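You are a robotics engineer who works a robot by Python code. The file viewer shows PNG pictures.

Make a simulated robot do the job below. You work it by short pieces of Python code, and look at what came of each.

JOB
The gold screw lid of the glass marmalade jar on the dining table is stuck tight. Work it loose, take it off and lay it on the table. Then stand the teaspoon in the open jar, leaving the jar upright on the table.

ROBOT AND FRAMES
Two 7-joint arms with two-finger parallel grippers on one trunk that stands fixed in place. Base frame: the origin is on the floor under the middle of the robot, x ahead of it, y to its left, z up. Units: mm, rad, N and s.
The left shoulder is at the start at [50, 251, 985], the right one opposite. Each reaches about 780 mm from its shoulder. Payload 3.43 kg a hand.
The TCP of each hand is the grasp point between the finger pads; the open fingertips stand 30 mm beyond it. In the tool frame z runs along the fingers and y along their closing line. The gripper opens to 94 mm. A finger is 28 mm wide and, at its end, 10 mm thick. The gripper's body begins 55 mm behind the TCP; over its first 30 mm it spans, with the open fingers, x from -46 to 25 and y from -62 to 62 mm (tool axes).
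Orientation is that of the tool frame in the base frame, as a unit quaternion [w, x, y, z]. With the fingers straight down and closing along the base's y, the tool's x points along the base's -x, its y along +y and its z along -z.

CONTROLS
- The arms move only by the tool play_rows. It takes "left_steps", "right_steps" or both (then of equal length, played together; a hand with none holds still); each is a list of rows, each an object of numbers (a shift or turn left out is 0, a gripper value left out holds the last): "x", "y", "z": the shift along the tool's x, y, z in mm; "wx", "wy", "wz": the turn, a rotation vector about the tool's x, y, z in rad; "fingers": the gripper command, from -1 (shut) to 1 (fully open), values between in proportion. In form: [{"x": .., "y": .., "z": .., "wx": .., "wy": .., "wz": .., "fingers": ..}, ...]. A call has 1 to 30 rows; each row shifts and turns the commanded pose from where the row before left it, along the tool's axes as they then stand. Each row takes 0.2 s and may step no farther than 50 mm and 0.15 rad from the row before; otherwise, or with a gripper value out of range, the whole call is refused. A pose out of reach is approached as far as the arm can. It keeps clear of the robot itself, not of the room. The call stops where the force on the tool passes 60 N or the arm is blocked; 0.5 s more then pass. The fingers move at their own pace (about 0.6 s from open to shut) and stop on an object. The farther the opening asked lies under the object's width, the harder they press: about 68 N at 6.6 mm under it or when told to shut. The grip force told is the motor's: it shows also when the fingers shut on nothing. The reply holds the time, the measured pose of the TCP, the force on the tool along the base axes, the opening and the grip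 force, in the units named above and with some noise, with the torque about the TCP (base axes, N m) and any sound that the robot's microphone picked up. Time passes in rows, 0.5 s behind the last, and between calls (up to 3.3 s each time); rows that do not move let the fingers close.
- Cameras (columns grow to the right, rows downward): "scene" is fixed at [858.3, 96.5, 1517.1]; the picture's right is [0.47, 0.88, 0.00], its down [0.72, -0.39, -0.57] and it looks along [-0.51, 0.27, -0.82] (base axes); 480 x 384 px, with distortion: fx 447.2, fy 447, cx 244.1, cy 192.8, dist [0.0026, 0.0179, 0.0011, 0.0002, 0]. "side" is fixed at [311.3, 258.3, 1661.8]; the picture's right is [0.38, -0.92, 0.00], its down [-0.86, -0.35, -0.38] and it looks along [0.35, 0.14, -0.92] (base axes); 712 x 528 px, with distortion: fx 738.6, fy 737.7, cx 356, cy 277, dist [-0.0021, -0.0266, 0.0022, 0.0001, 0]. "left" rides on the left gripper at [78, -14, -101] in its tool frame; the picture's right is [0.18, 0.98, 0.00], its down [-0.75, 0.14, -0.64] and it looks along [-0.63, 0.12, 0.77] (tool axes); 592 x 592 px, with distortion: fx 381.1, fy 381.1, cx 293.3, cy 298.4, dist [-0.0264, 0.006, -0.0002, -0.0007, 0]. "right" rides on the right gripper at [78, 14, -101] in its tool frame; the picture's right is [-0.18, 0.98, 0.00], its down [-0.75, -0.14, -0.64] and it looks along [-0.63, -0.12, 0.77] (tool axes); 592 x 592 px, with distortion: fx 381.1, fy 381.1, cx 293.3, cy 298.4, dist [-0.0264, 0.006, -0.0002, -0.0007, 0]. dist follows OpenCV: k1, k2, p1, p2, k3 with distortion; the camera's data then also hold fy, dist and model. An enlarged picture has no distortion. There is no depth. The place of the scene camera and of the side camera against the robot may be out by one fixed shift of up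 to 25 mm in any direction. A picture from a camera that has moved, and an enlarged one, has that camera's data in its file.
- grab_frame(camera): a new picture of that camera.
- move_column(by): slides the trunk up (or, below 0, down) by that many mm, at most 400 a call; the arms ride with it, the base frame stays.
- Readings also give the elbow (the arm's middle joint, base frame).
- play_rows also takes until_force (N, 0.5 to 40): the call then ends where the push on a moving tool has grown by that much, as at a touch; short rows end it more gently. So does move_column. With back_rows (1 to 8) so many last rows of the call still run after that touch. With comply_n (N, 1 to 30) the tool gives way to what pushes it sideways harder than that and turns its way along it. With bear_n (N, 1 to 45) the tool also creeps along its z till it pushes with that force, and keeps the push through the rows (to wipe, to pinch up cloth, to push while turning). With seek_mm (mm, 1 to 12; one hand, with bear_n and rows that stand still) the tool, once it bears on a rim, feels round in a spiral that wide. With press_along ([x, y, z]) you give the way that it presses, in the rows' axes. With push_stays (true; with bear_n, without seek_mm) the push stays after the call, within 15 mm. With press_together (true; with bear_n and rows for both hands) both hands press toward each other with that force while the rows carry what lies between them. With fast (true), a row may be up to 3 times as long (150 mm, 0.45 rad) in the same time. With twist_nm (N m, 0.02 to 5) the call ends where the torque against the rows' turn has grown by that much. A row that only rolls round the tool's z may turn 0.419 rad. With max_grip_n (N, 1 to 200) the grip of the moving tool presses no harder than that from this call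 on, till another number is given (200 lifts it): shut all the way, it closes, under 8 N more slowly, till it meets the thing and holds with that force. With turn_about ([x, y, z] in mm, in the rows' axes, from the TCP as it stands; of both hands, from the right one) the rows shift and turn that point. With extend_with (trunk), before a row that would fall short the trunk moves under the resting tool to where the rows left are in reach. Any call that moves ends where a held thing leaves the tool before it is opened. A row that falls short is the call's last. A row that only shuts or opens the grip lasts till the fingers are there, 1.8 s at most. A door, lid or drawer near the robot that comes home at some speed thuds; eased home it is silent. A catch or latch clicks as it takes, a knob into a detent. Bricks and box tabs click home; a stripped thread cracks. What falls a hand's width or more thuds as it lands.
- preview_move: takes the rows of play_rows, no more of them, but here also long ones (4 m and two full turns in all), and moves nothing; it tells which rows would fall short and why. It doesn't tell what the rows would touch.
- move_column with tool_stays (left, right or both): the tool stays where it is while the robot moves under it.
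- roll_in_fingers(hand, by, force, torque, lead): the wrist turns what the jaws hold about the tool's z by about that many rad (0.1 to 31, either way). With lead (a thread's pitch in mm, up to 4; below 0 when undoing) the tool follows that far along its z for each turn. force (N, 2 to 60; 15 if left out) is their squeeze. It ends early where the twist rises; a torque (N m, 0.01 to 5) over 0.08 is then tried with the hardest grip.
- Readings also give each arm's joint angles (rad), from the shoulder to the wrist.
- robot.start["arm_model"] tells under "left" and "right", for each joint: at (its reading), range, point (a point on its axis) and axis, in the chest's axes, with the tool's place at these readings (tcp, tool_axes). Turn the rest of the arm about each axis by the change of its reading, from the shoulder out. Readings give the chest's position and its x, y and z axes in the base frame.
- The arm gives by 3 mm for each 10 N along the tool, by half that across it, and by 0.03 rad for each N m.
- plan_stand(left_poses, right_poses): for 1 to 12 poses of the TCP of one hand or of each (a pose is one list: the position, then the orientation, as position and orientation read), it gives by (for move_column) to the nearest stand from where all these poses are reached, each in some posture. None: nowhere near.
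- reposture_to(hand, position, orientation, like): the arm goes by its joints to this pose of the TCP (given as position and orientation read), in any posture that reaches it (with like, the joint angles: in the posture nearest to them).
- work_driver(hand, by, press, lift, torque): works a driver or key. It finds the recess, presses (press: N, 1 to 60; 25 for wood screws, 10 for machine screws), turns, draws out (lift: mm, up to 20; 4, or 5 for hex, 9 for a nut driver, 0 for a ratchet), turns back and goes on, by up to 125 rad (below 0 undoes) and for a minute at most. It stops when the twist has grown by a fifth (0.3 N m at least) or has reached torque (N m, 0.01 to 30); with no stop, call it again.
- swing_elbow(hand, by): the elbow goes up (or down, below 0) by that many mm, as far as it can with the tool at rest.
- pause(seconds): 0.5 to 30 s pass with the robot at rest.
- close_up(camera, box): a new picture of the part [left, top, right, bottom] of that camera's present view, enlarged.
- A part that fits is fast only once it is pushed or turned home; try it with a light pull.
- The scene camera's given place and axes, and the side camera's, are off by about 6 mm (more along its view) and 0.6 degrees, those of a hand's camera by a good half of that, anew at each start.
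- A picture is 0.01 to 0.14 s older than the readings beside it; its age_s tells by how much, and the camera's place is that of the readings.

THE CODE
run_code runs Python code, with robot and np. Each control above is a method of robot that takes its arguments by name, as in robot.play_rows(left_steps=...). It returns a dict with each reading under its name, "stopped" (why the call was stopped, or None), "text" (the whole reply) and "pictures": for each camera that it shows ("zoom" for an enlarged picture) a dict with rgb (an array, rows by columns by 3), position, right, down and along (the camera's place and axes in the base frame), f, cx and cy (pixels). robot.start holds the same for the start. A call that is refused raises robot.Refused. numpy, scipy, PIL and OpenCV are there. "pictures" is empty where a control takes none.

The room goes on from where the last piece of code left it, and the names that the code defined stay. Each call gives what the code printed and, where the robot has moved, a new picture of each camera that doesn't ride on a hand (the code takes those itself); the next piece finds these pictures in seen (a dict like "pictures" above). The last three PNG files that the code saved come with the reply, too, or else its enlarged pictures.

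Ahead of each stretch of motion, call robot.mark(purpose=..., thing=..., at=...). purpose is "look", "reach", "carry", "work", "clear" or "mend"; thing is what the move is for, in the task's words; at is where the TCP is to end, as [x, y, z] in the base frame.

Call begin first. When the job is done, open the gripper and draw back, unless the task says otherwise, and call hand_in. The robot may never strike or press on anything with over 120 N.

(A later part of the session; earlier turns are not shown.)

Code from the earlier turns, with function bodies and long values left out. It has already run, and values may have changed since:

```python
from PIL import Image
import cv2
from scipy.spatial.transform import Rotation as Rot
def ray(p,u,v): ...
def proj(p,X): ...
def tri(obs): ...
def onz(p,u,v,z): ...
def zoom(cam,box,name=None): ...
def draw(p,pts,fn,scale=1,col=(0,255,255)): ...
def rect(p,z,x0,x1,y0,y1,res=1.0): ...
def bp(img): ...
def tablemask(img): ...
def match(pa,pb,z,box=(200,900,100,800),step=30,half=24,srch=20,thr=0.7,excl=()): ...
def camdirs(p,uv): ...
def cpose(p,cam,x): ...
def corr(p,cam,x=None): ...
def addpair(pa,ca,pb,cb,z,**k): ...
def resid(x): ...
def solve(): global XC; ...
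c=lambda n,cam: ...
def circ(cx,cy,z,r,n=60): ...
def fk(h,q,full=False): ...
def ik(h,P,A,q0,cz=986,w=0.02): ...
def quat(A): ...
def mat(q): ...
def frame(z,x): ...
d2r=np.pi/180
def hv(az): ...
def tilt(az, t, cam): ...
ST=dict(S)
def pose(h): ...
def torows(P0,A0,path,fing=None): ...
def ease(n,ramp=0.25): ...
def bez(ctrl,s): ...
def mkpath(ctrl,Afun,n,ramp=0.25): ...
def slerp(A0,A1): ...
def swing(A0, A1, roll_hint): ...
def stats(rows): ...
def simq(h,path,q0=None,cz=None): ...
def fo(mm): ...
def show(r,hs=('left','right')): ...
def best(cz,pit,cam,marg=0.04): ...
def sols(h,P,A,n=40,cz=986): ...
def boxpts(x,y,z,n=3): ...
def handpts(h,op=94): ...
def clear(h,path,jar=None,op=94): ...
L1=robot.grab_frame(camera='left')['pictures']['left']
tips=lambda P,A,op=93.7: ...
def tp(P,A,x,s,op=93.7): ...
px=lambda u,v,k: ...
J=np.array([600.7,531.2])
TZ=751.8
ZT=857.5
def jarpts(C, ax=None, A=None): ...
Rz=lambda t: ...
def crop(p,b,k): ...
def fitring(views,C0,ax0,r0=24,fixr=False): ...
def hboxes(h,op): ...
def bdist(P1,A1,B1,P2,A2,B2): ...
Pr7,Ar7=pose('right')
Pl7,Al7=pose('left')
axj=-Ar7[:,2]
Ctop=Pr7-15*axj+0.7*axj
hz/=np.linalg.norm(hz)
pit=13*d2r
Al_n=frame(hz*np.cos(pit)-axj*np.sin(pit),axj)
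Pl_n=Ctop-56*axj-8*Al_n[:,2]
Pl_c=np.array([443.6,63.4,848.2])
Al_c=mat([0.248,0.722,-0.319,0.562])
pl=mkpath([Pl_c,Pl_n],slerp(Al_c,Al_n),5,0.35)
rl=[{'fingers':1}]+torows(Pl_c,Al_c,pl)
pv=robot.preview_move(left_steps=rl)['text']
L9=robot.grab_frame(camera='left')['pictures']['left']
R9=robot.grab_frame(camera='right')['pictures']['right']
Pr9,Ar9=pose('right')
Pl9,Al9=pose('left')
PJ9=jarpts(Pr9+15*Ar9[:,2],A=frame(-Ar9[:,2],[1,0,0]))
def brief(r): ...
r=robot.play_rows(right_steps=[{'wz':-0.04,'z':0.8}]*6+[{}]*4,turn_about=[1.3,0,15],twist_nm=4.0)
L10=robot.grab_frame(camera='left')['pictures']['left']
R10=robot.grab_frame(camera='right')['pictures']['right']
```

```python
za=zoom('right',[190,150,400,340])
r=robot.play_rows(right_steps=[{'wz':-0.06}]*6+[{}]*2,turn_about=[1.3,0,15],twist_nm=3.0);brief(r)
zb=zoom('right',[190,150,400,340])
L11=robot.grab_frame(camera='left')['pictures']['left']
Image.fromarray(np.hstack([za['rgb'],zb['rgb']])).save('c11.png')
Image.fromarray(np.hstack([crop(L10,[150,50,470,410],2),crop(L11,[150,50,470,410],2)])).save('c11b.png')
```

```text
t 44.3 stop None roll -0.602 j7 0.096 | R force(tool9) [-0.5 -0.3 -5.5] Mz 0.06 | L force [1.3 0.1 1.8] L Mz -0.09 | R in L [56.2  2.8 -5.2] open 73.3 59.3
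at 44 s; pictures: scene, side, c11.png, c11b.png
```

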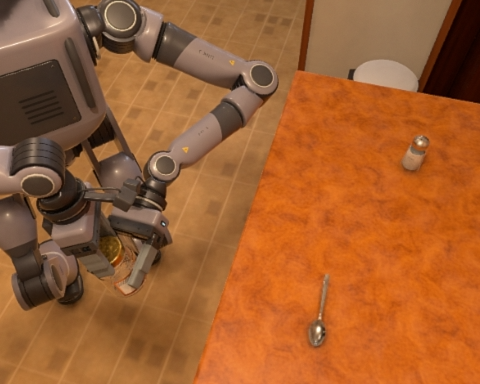

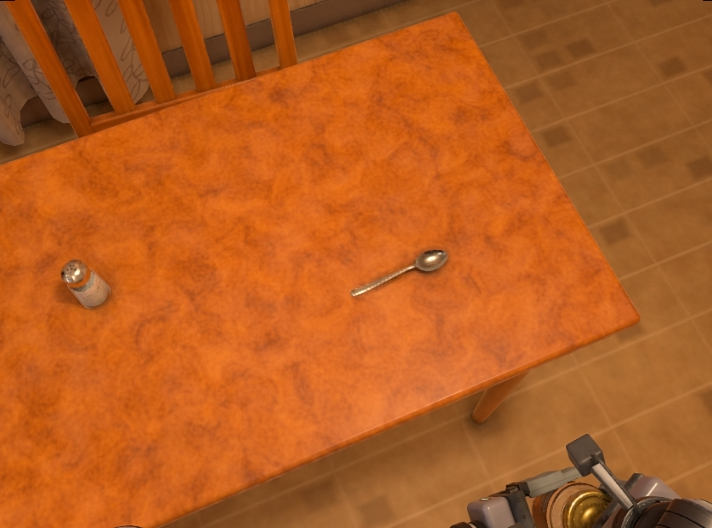

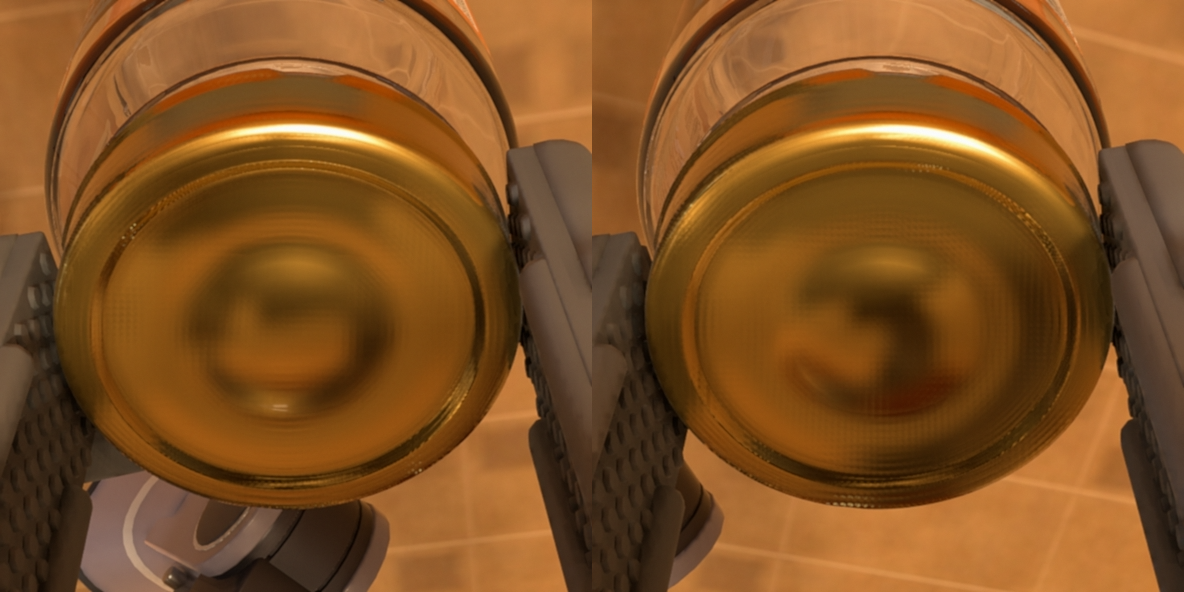

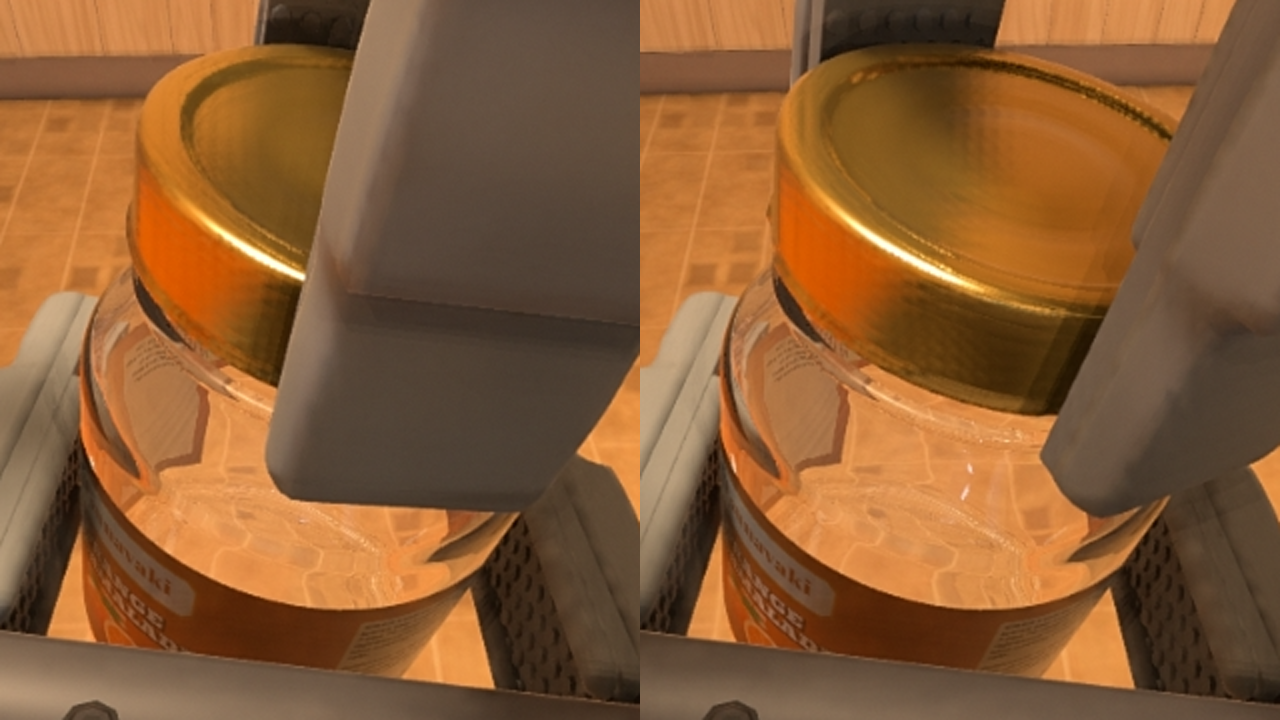

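```python
n=21;w=np.diff(np.r_[0,ease(n,0.08)])*2.84
dz=np.r_[[-1.2]*4,[-0.16]*(n-4)]
rows=[{'wz':-float(a_),'z':float(b_)} for a_,b_ in zip(w,dz)]+[{}]*4
print(w.max(),dz.sum())
r=robot.play_rows(right_steps=rows,turn_about=[1.0,0,15],twist_nm=0.7);brief(r)
L12=robot.grab_frame(camera='left')['pictures']['left'];R12=robot.grab_frame(camera='right')['pictures']['right']
Image.fromarray(np.hstack([crop(L11,[150,30,470,410],2),crop(L12,[150,30,470,410],2)])).save('c12.png')
Image.fromarray(R12['rgb']).save('R12.png')
```

```text
0.14653562653562663 -7.5200000000000005
t 49.4 stop None roll 2.848 j7 -2.707 | R force(tool9) [-2.5 -1.8  3.6] Mz 0.06 | L force [ 2.2  1.8 -1.6] L Mz -0.04 | R in L [56.   1.6 -4.7] open 73.3 59.3
at 49 s; pictures: scene, side, c12.png, R12.png
```

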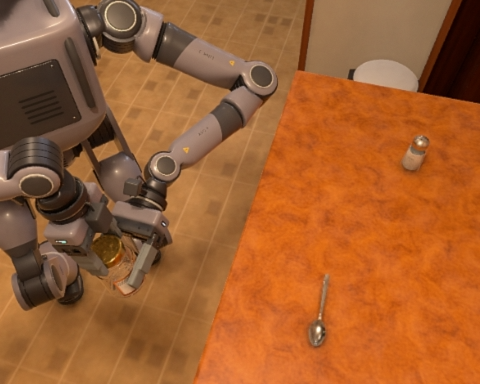

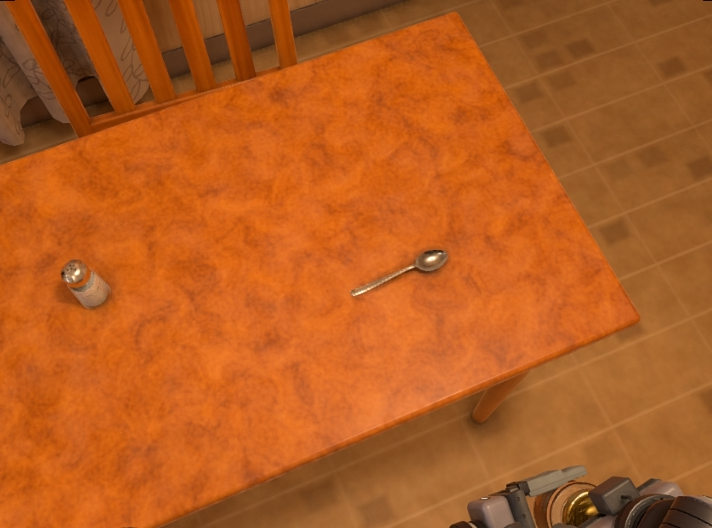

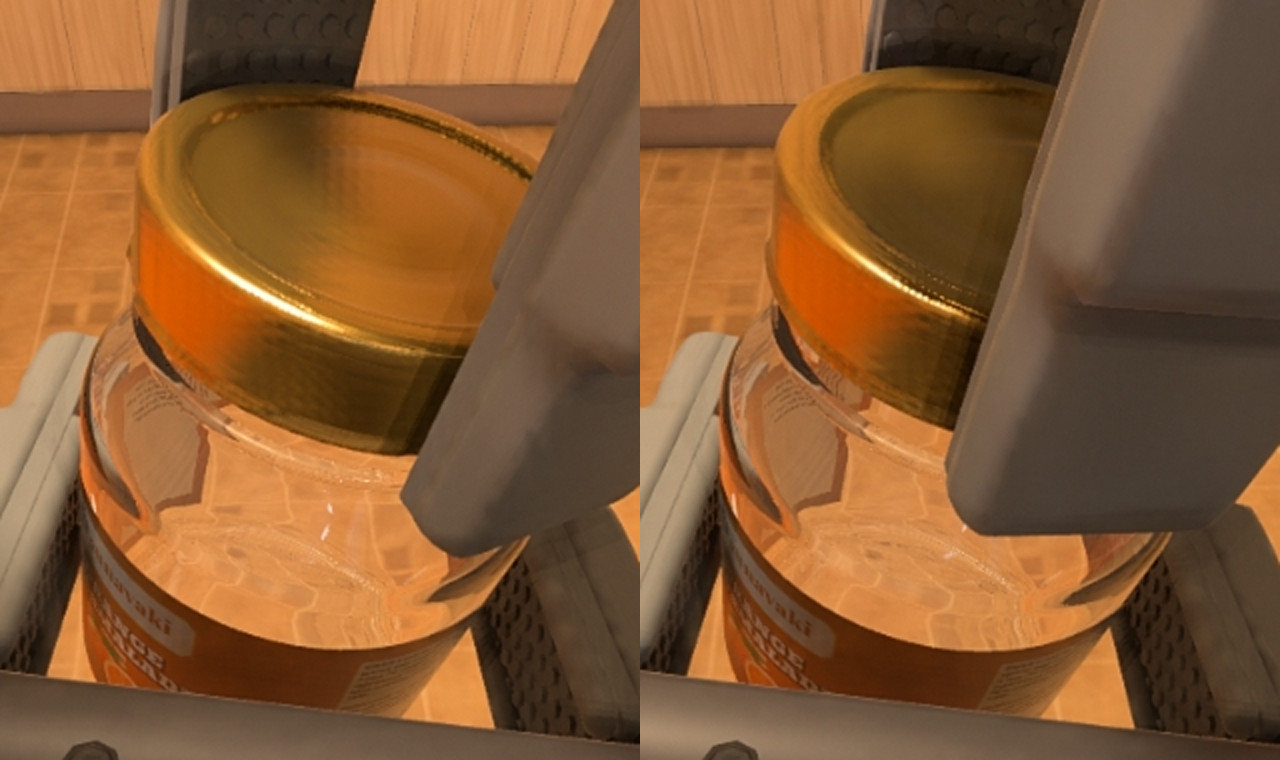

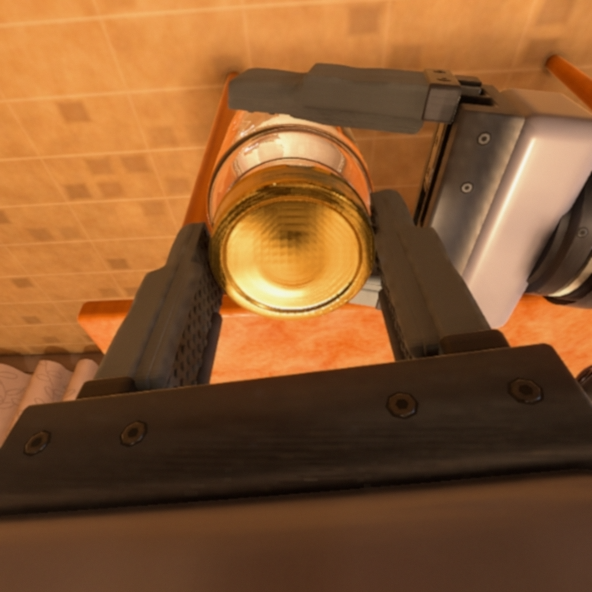

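```python
Prc,Arc=pose('right')
d=Arc.T@(Ar9@np.array([-1.7,-0.6,2.8]))
rows=[dict(x=float(d[0]),y=float(d[1]),z=float(d[2])),{'fingers':fo(69)}]+[{'wz':0.25}]+[{'wz':0.41}]*12+[{'wz':0.25}]+[{}]
r=robot.play_rows(right_steps=rows);brief(r)
L13=robot.grab_frame(camera='left')['pictures']['left'];R13=robot.grab_frame(camera='right')['pictures']['right']
Pr13,Ar13=pose('right')
Q=np.vstack([circ(0,0,15.7,24.75),circ(0,0,29,30.3)])@Ar13.T+Pr13
draw(corr(zoom('right',[170,100,430,360]),'right'),Q,'R13.png',1.6)
Image.fromarray(np.hstack([crop(L12,[150,30,470,410],2),crop(L13,[150,30,470,410],2)])).save('c13.png')
```

```text
t 53.6 stop None roll 1.985 j7 2.52 | R force(tool9) [-0.4 -0.2  0.2] Mz -0.02 | L force [-0.7 -0.1 -0.6] L Mz 0.03 | R in L [57.7 -0.5 -6.2] open 73.3 68.5
at 54 s; pictures: scene, side, R13.png, c13.png
```

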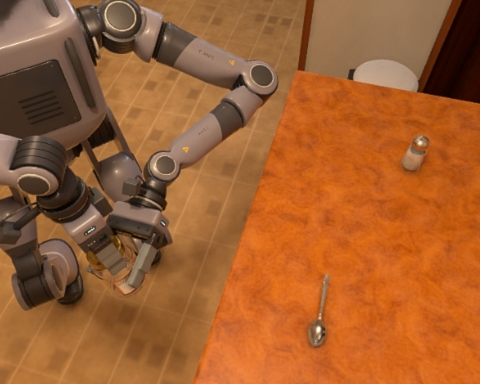

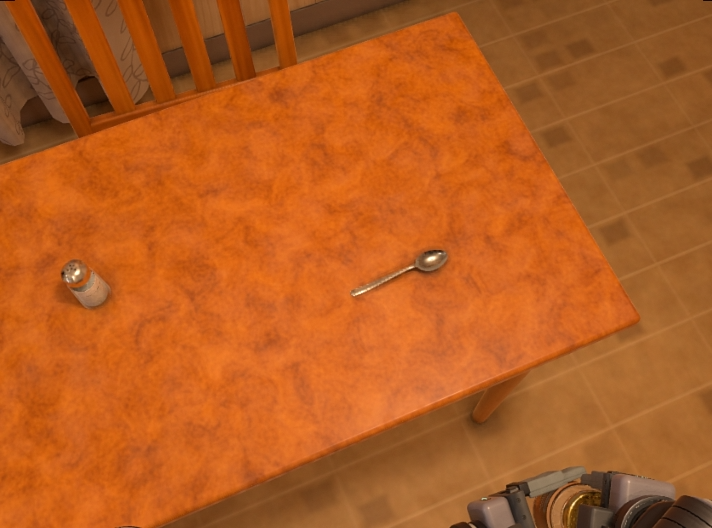

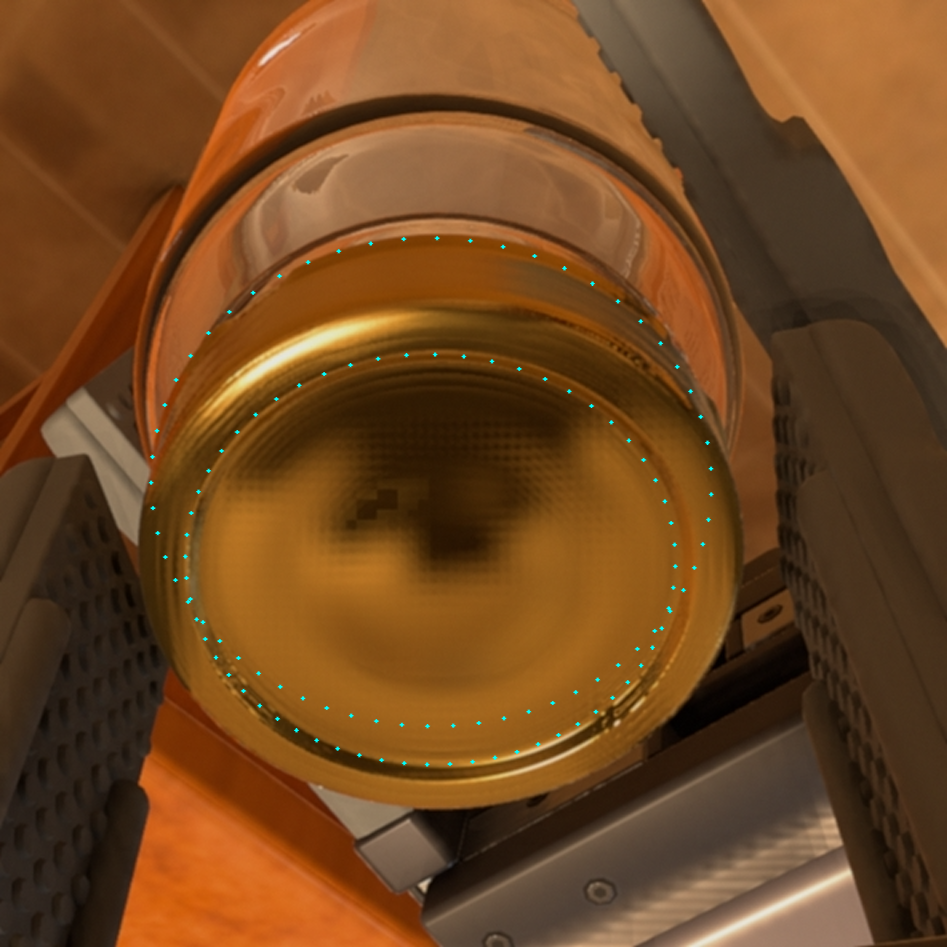

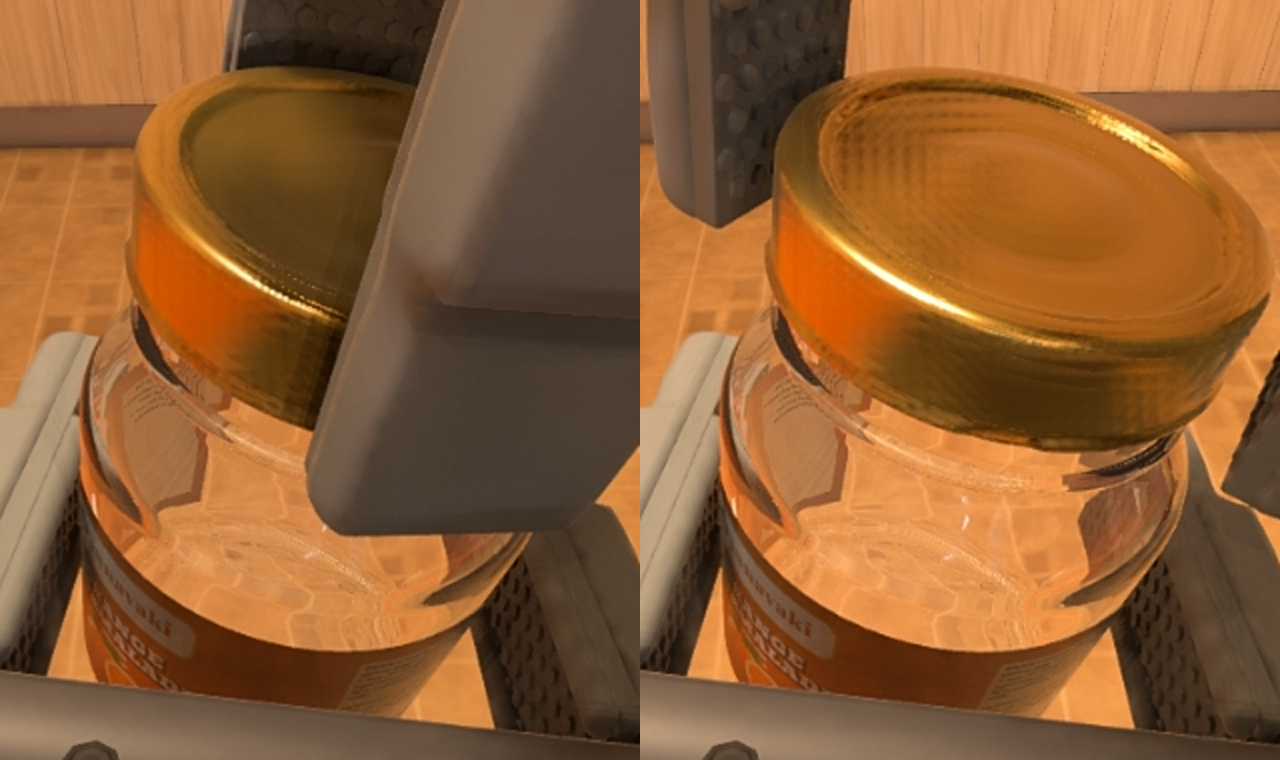

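```python
n=9;w=np.array([0.2]+[0.38]*7+[0.2])
rows=[{'y':1.4,'x':-0.3},{'fingers':-1},{'z':-2.4}]+[{'wz':-float(a_)} for a_ in w[:3]]+[{'z':-1.0}]
# rows that also rise may turn only 0.15, so use an even screw motion
n=22;w=np.diff(np.r_[0,ease(n,0.08)])*3.0
dz=np.r_[[-0.75]*4,[-0.095]*(n-4)]
rows=[{'y':1.4,'x':-0.3},{'fingers':-1}]+[{'wz':-float(a_),'z':float(b_)} for a_,b_ in zip(w,dz)]+[{}]*4
r=robot.play_rows(right_steps=rows,twist_nm=0.7);brief(r)
L14=robot.grab_frame(camera='left')['pictures']['left']
Image.fromarray(np.hstack([crop(L13,[150,30,470,410],2),crop(L14,[150,30,470,410],2)])).save('c14.png')
```

```text
t 59.6 stop None roll -1.021 j7 -0.312 | R force(tool9) [1.3 1.  0.1] Mz -0.02 | L force [-0.8 -1.4 -0.3] L Mz 0.03 | R in L [63.   1.5 -5. ] open 73.3 59.6
at 60 s; pictures: scene, side, c14.png
```

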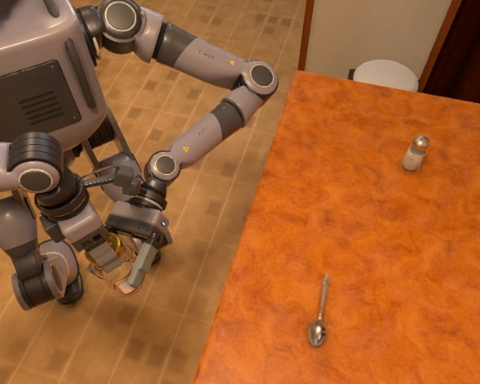

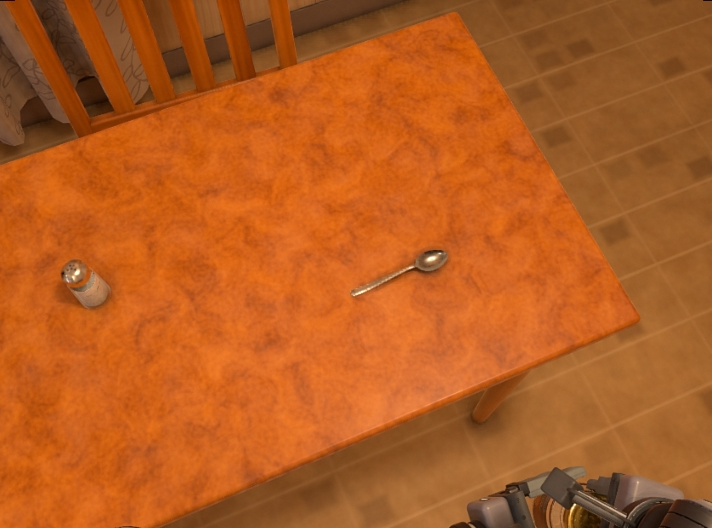

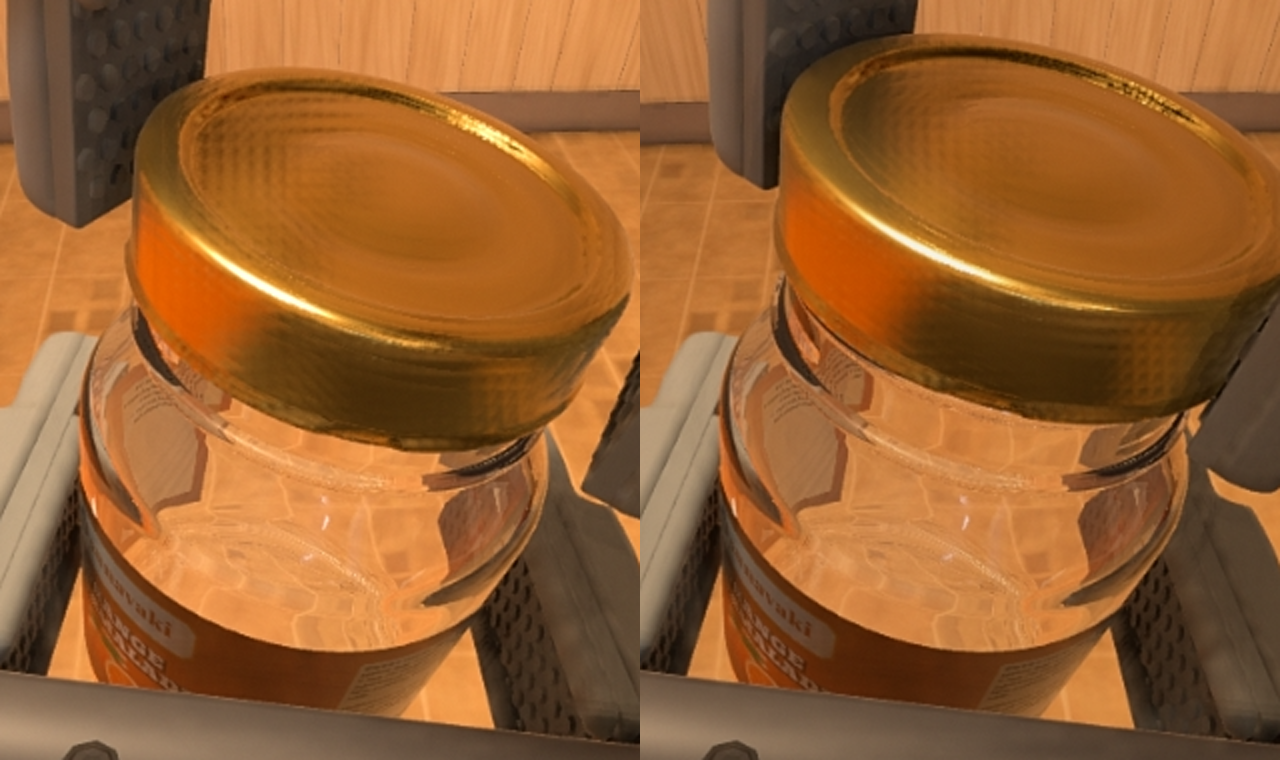

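```python
Prc,Arc=pose('right');Plc,Alc=pose('left')
P0=Prc+2*Arc[:,2];up=-Arc[:,2]
Pend=np.array([395.,-25,990]);Aend=frame([0,0,-1],Arc[:,0])
ssr=ease(9,0.3)
pr=[(bez([P0,P0+70*up,P0+95*up,Pend],s),slerp(Arc,Aend)(max(0,(s-.3)/.7))) for s in ssr]
fg=[None]*5+[1]*4
print([bdist(P,A,hboxes('right',74 if f is None else 94),Plc,Alc,hboxes('left',73.3))[0] for (P,A),f in zip(pr,fg)])
rows=[{'z':2.0},{'fingers':fo(74)}]+torows(P0,Arc,pr,fg);print(stats(rows))
robot.mark(purpose='clear',thing='gold screw lid',at=[float(v) for v in Pend])
r=robot.play_rows(right_steps=rows);show(r)
L15=robot.grab_frame(camera='left')['pictures']['left']
Image.fromarray(np.hstack([crop(L13,[150,30,490,410],2),crop(L15,[150,30,490,410],2)])).save('c15.png')
zs=zoom('scene',[75,225,165,300],'S15');Image.fromarray(cv2.resize(zs['rgb'],None,fx=2,fy=2,interpolation=cv2.INTER_CUBIC)).save('S15.png')
```

```text
[np.float64(23.7), np.float64(36.8), np.float64(45.4), np.float64(49.2), np.float64(58.4), np.float64(77.4), np.float64(100.6), np.float64(117.8), np.float64(123.4)]
(11, np.float64(23.9), np.float64(0.04))
clock: 62.4
left_position: [448.9, 65.3, 814.2]
left_orientation: [0.205, 0.679, -0.381, 0.593]
left_force: [0.6, -0.1, 0.7]
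left_ft_torque: [0.01, 0.03, 0.0]
left_opening: 73.3
left_grasp_force: 67.3
left_joint angles: [0.913, 0.885, -1.321, 2.171, 0.038, -0.442, -2.232]
left_elbow: [213.9, 469.2, 866.4]
right_position: [393.9, -24.0, 989.8]
right_orientation: [0.0, 0.677, 0.736, 0.002]
right_force: [0.4, 0.1, -0.2]
right_ft_torque: [0.02, -0.03, -0.01]
right_opening: 93.7
right_grasp_force: 0.1
right_joint angles: [2.15, 0.211, -1.656, 1.499, -1.009, 1.651, -0.365]
right_elbow: [298.8, -294.9, 1143.7]
right joints allow a turn about the tool's z of: [4.014, -2.793]
trunk travel left (down, up): [-200.0, 232.0]
chest position: [0.1, -0.2, 985.3]
chest axes: [[1.0, 0.0, -0.0001], [0.0, 1.0, 0.0001], [0.0001, -0.0001, 1.0]]
at 62 s; pictures: scene, side, c15.png, S15.png
```

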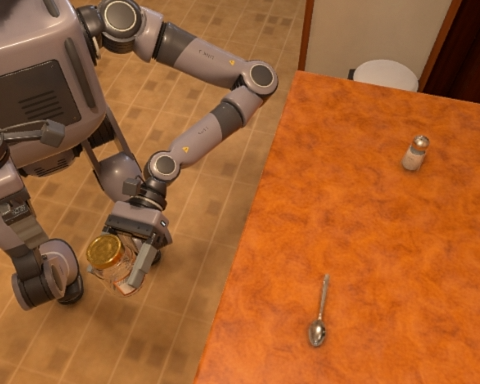

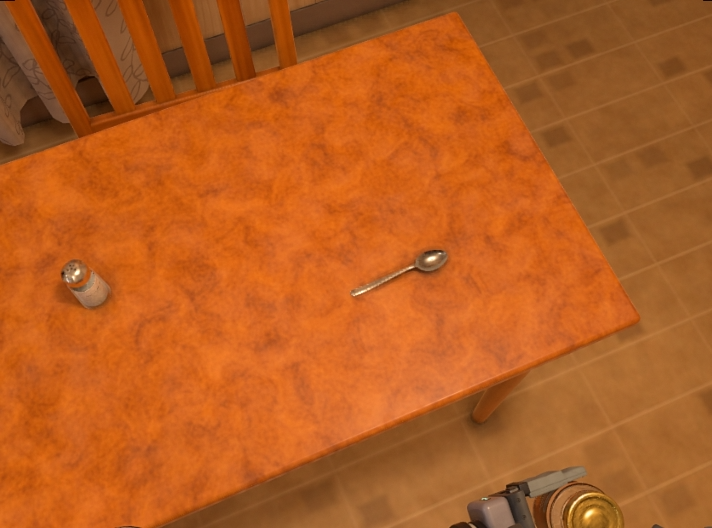

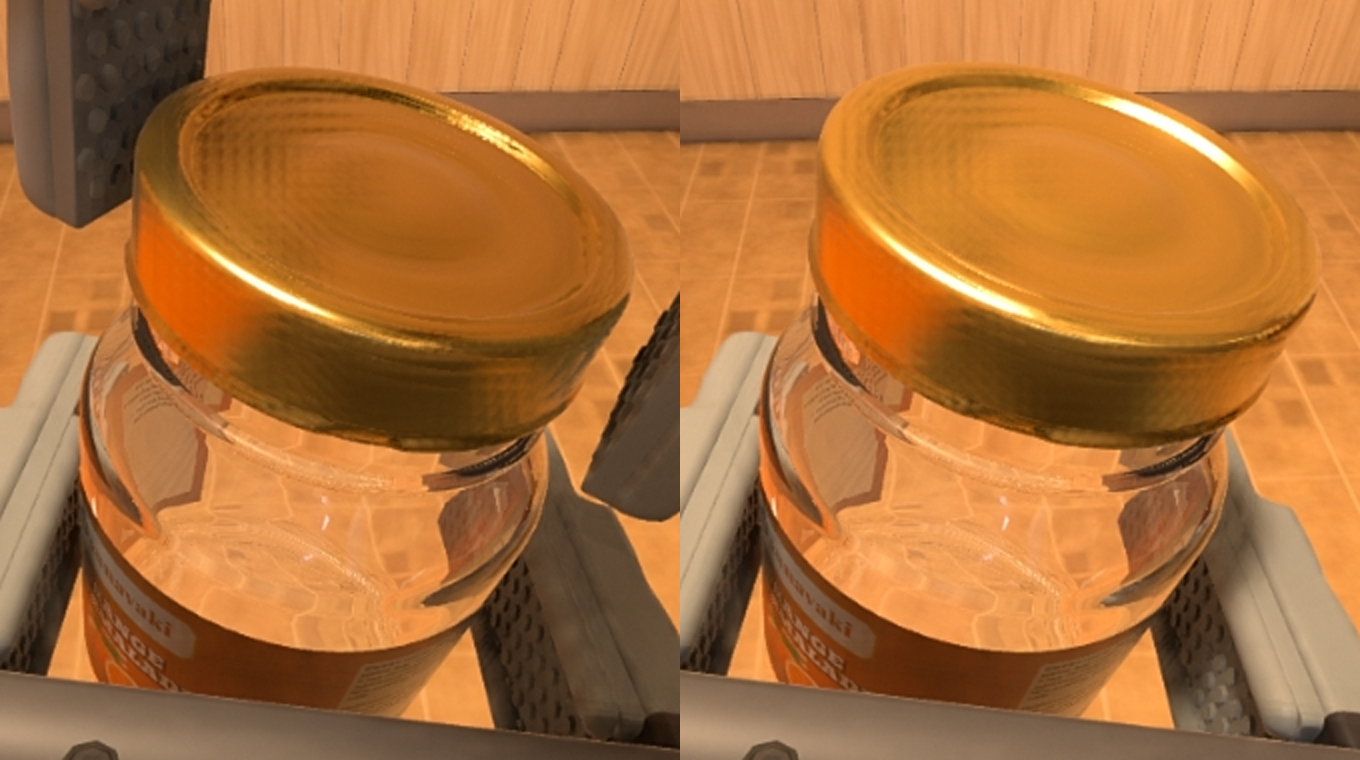

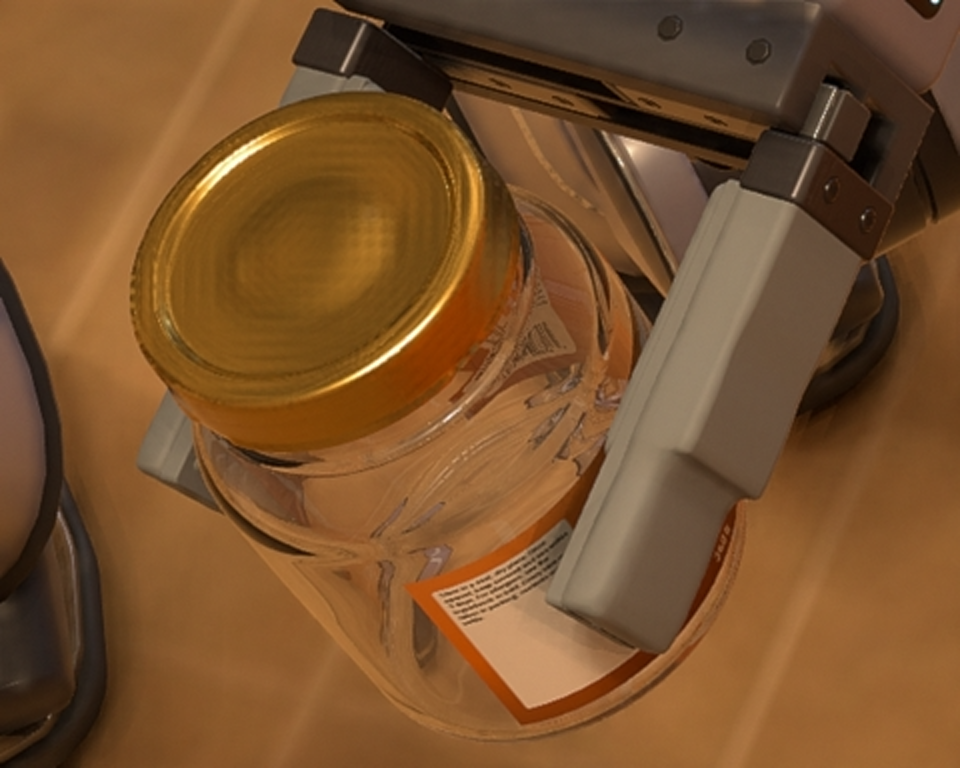

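```python
Plc,Alc=pose('left')
axL=np.array([0.975,0,-0.222]);axL/=np.linalg.norm(axL);topL=np.array([55.2,0,-5.2]);botL=topL-(ZT-TZ)*axL
pitL=np.arcsin(-axL[2])/d2r
As=tilt(12,90-pitL,1);Pset=np.r_[J,TZ]-As@botL;print(Pset,As@axL)
Ph=Pset+[0,0,38]
ss=ease(22,0.25)
ctrl=[Plc,Plc+[15,45,60],np.array([540,300,870.]),Ph+[-8,-40,22],Ph]
Aup=tilt(-48,90-pitL,1)
def Af(s):
    A=slerp(Aup,As)(s);return A@Rot.from_rotvec(Rot.from_matrix(Aup.T@Alc).as_rotvec()*max(0,1-s/0.25)).as_matrix()
pl=[(bez(ctrl,s),Af(s)) for s in ss]
rl=torows(Plc,Alc,pl,[-1]*len(pl));print(stats(rl),clear('left',pl))
print([(round((P+A@botL)[:2].sum()-770),round((P+A@botL)[2]-TZ)) for P,A in pl][::2])
print(min(bdist(*pose('right'),hboxes('right',94),P,A,hboxes('left',73.3))[0] for P,A in pl[:8]))
pv=robot.preview_move(left_steps=rl+torows(Ph,As,[(Pset,As)]))['text'];print(pv)
if 'every row' in pv:
    robot.mark(purpose='carry',thing='marmalade jar',at=[float(v) for v in Pset])
    r=robot.play_rows(left_steps=rl);show(r)
    L16=robot.grab_frame(camera='left')['pictures']['left']
    Image.fromarray(np.hstack([crop(L15,[150,30,490,410],2),crop(L16,[150,30,490,410],2)])).save('c16.png')
    Plc,Alc=pose('left')
    def jp(Cb,ax): 
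        return np.vstack([circ(0,0,107.7,24.75),circ(0,0,94.5,30.3),circ(0,0,77,36.3),circ(0,0,4,36.3)])@frame(ax,[1,0,0]).T+Cb
    Q=jp(Plc+Alc@botL,Alc@axL)
    draw(corr(zoom('scene',[335,170,435,250]),'scene'),Q,'s16.png',2);draw(corr(zoom('side',[175,190,305,290]),'side'),Q,'d16.png',1.4)
```

```text
[593.672 529.706 802.523] [-0. -0.  1.]
(22, np.float64(38.7), np.float64(0.085)) table 56 jar 1000000000 salt 112
[(-243, 14), (-231, 23), (-196, 38), (-125, 52), (-34, 59), (64, 61), (161, 60), (247, 55), (315, 49), (349, 42), (361, 38)]
121.9
every row is in reach
clock: 67.0
left_position: [595.1, 530.0, 842.8]
left_orientation: [-0.067, 0.777, 0.083, 0.621]
left_force: [0.2, 0.2, -3.1]
left_ft_torque: [0.0, 0.07, -0.02]
left_opening: 73.3
left_grasp_force: 67.3
left_joint angles: [0.824, 1.285, -0.974, 1.548, 0.059, -0.431, -1.747]
left_elbow: [131.8, 533.1, 924.0]
right_position: [395.0, -23.2, 989.8]
right_orientation: [0.0, 0.677, 0.736, 0.0]
right_force: [-0.1, -0.1, -0.6]
right_ft_torque: [-0.01, 0.01, -0.03]
right_opening: 93.7
right_grasp_force: 0.2
right_joint angles: [2.15, 0.209, -1.656, 1.496, -1.009, 1.653, -0.365]
right_elbow: [294.7, -292.1, 1146.4]
left joints allow a turn about the tool's z of: [2.094, -6.283]
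trunk travel left (down, up): [-200.0, 232.0]
chest position: [0.2, 0.0, 985.3]
chest axes: [[1.0, 0.0, -0.0002], [0.0, 1.0, -0.0002], [0.0002, 0.0002, 1.0]]
at 67 s; pictures: scene, side, c16.png, s16.png, d16.png
```

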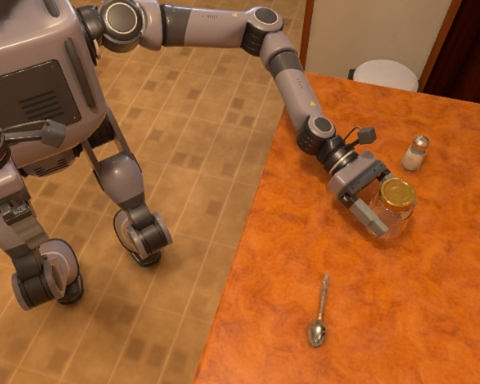

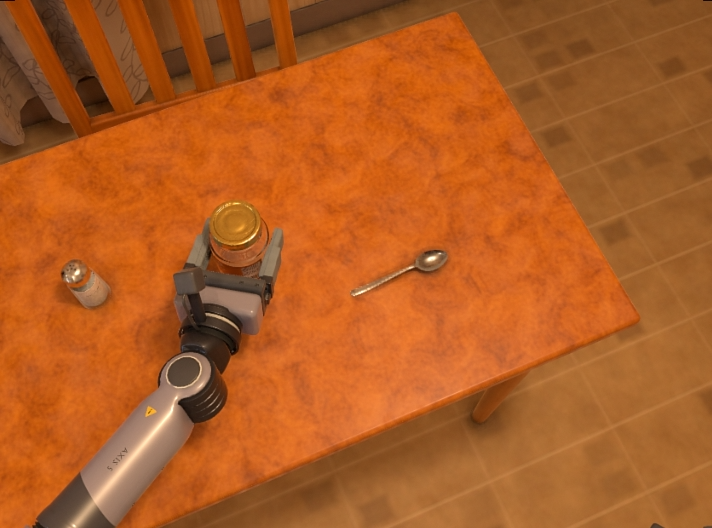

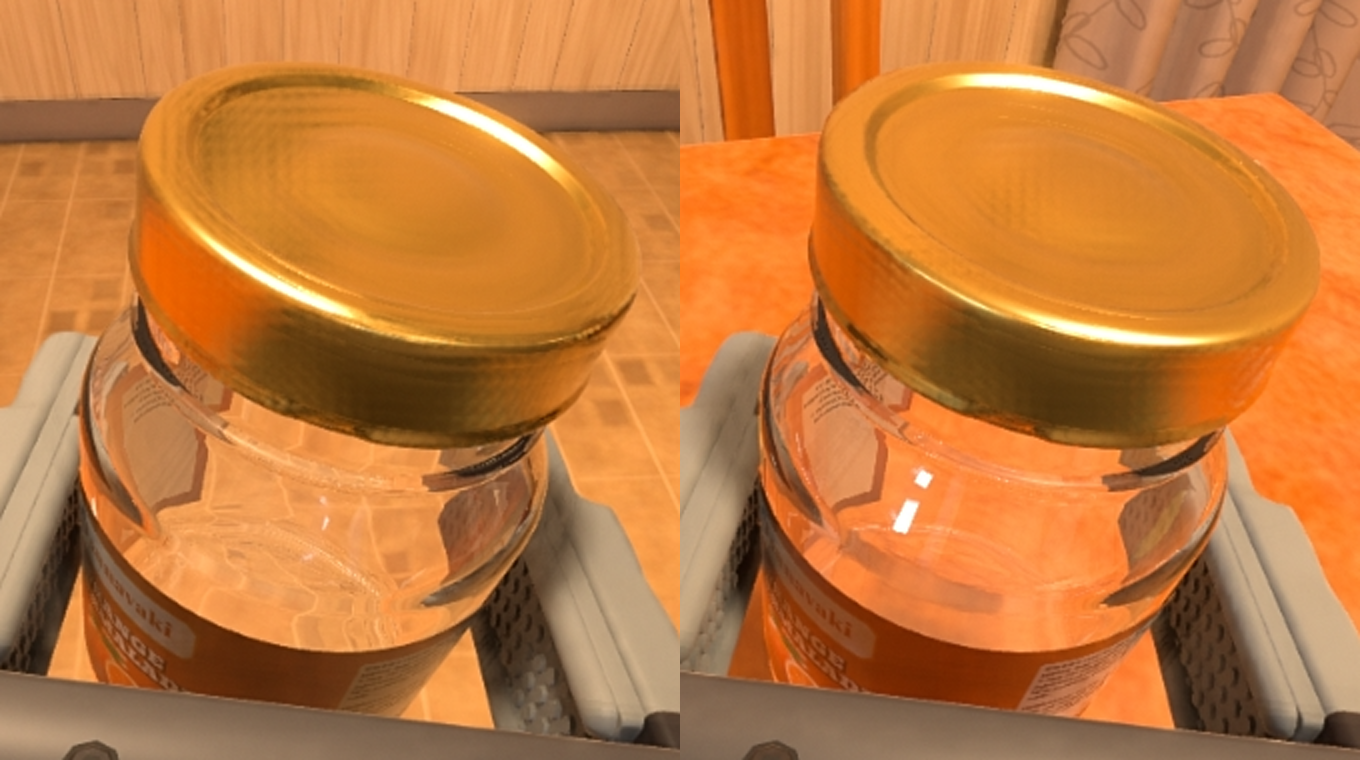

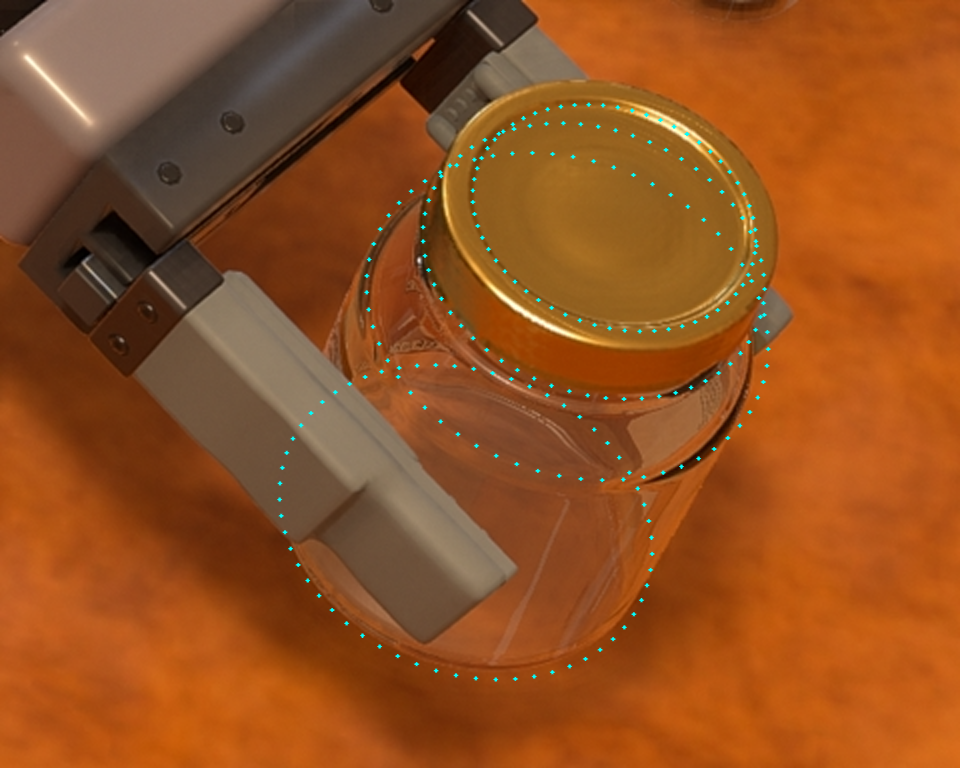

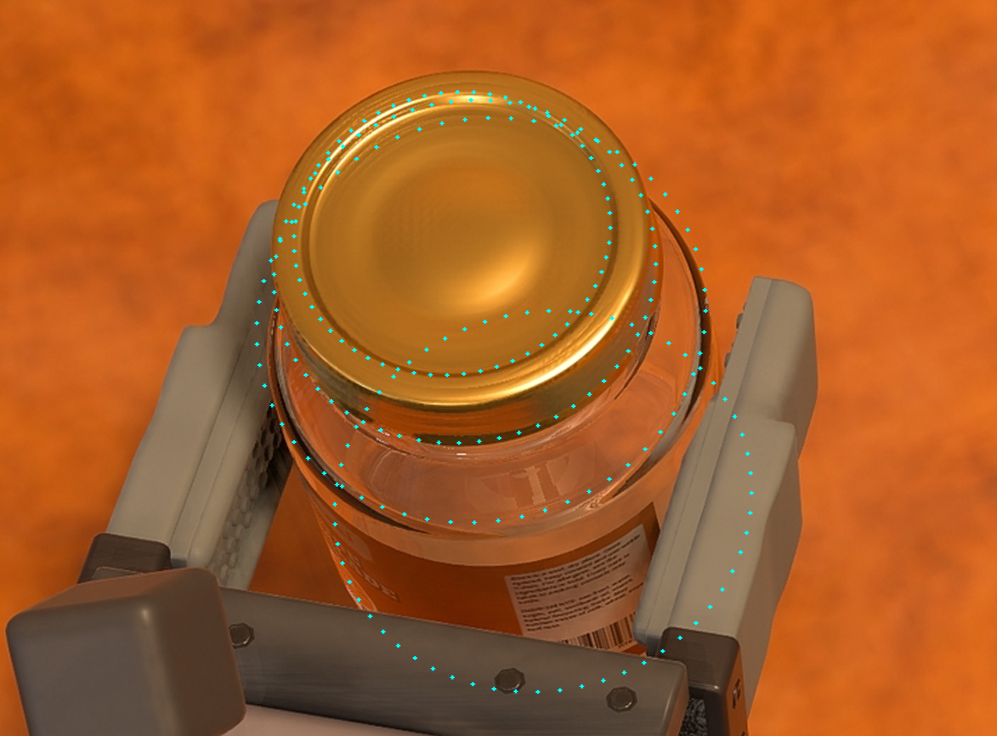

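```python
pl=[(Plc+(Pset+[0,0,-4]-Plc)*s,slerp(Alc,As)(min(1,2*s))) for s in (0.25,0.5,0.72,0.82,0.88,0.94,1.0)]
r=robot.play_rows(left_steps=torows(Plc,Alc,pl[:3],[-1]*3))
ST.update(r);print(r['left_position'],r['left_force'])
r=robot.play_rows(left_steps=torows(*pl[2],pl[3:]+[(pl[-1][0]-[0,0,3],As)],[-1]*5),until_force=3.5);show(r)
Plc,Alc=pose('left');print('bottom',Plc+Alc@botL,Alc@axL)
```

```text
[593.1, 528.9, 810.7] [-0.5, -0.4, -2.4]
clock: 69.7
left_position: [593.8, 529.7, 801.4]
left_orientation: [-0.063, 0.777, 0.08, 0.621]
left_force: [-0.5, -0.2, -0.4]
left_ft_torque: [-0.02, -0.02, -0.02]
left_opening: 73.3
left_grasp_force: 67.7
left_joint angles: [0.681, 1.23, -0.895, 1.492, -0.152, -0.384, -1.587]
left_elbow: [131.7, 527.4, 906.6]
right_position: [394.8, -23.3, 989.8]
right_orientation: [0.0, 0.677, 0.736, 0.0]
right_force: [0.4, 0.2, 0.1]
right_ft_torque: [-0.01, 0.03, -0.07]
right_opening: 93.7
right_grasp_force: 0.1
right_joint angles: [2.15, 0.209, -1.656, 1.497, -1.009, 1.651, -0.365]
right_elbow: [294.7, -292.1, 1146.4]
left joints allow a turn about the tool's z of: [2.269, -6.283]
trunk travel left (down, up): [-200.0, 231.0]
chest position: [0.1, -0.1, 985.3]
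chest axes: [[1.0, 0.0, 0.0001], [0.0, 1.0, 0.0], [-0.0001, 0.0, 1.0]]
stopped in row 5 (left hand): the force on the tool changed by as much as was asked; the commanded pose now lies on the row's line, as far along as the tool got
bottom [600.924 531.098 750.688] [-0.002  0.001  1.   ]
at 70 s; pictures: scene, side
```

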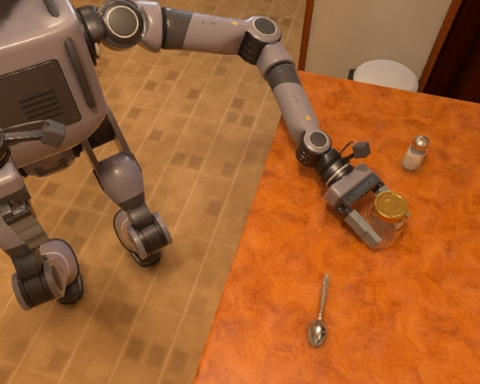

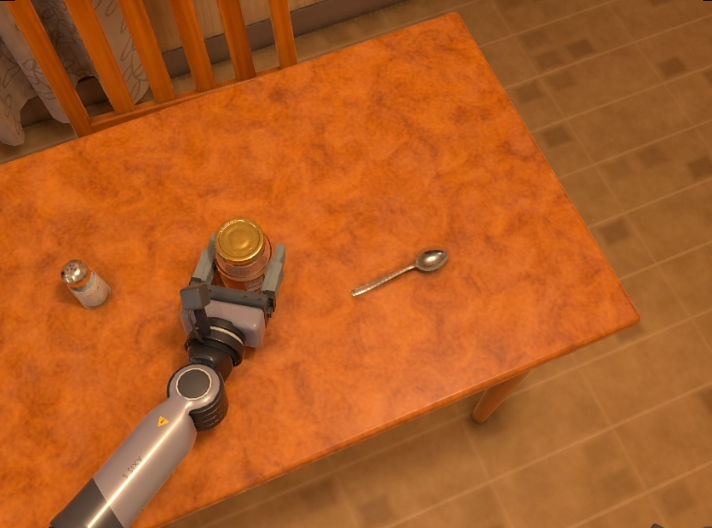

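```python
zsp=zoom('scene',[275,268,367,352],'scene_spoon2')
Image.fromarray(cv2.resize(zsp['rgb'],None,fx=2.2,fy=2.2,interpolation=cv2.INTER_CUBIC)).save('sp1.png')
E,e1=tri([(c('scene_spoon','scene'),275,29),(c('side_spoon','side'),95,386),(c('L0','left'),203,270)])
Tp,e2=tri([(c('scene_spoon','scene'),218,375),(c('side_spoon','side'),604,178),(corr(L1,'left'),*px(1156,452,2))])
Nk,e3=tri([(c('scene_spoon','scene'),239,244),(c('side_spoon','side'),436,238),(corr(L1,'left'),*px(1092,478,2))])
print(E,e1,Tp,e2,Nk,e3,np.linalg.norm(E-Tp),np.arctan2(*(Tp-E)[1::-1])/d2r)
Jn=np.array([600.9,531.1])
def lidpose(Cb,az,t,gap=0.8,back=4.5):
    # Cb: centre of the lid's lower edge; the fingertip's lower corner stands gap above it, back mm behind the axis
    A=tilt(az,t,1);corner=Cb+[0,0,gap]-back*hv(az);return corner-A@np.array([-14,0,30.]),A
PLID,ALID=lidpose(np.r_[Jn,846.0],42,30)
PLAY,ALAY=lidpose(np.r_[515,445,TZ],70,30)
b=(Tp-E)*[1,1,0];b/=np.linalg.norm(b);azs=np.arctan2(b[1],b[0])/d2r
ASP=tilt(azs,22,-1);PSP=E*[1,1,0]+b*24+[0,0,TZ+1]-ASP@np.array([14,0,30.])
seq=[(Plc,Alc),(PLID,ALID),(PLID+[0,0,25],ALID),(PLAY+[0,0,60],ALAY),(PLAY,ALAY),(PLAY+[0,0,50],ALAY),(PSP+[0,0,50],ASP),(PSP,ASP),(PSP+[0,0,60],ASP)]
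AIN=tilt(35,60,1);seq+=[(np.r_[Jn,990]-30*AIN[:,2],AIN),(np.r_[Jn,870]-30*AIN[:,2],AIN)]
full=[];idx=[]
for (P0,A0),(P1_,A1_) in zip(seq[:-1],seq[1:]):
    full+=[(P0+(P1_-P0)*s,slerp(A0,A1_)(s)) for s in np.linspace(0,1,7)[1:]];idx.append(len(full)-1)
q=simq('left',full);print(q[idx].round(2),q[:,7].max())
print(robot.preview_move(left_steps=torows(Plc,Alc,seq[1:]))['text'])
```

```text
[622.616 396.722 753.069] [0.8, 0.9, 1.5] [721.813 297.162 762.373] [2.1, 1.4, 1.0] [688.449 330.938 762.944] [0.8, 0.9, 0.3] 140.8502762033205 -45.1050204445347
[[ 1.4   0.89 -1.01  1.08  0.88 -1.52 -2.36  0.  ]
 [ 1.45  0.88 -1.01  1.05  0.88 -1.56 -2.38  0.  ]
 [ 1.24  0.93 -1.02  1.57  0.82 -1.92 -1.53  0.  ]
 [ 1.13  0.94 -1.05  1.57  0.78 -1.8  -1.47  0.  ]
 [ 1.22  0.93 -1.02  1.58  0.82 -1.9  -1.52  0.  ]
 [ 1.36  0.51 -0.64  0.62  1.06 -1.6  -0.84  0.  ]
 [ 1.27  0.51 -0.63  0.63  1.06 -1.51 -0.87  0.  ]
 [ 1.38  0.51 -0.64  0.62  1.06 -1.62 -0.84  0.  ]
 [ 1.49  1.12 -1.08  1.56  0.66 -1.37 -2.22  0.  ]
 [ 1.24  1.18 -1.17  1.63  0.52 -1.17 -1.96  0.  ]] 0.0010370932616865858
every row is in reach
at 70 s; pictures: scene, side, sp1.png
```

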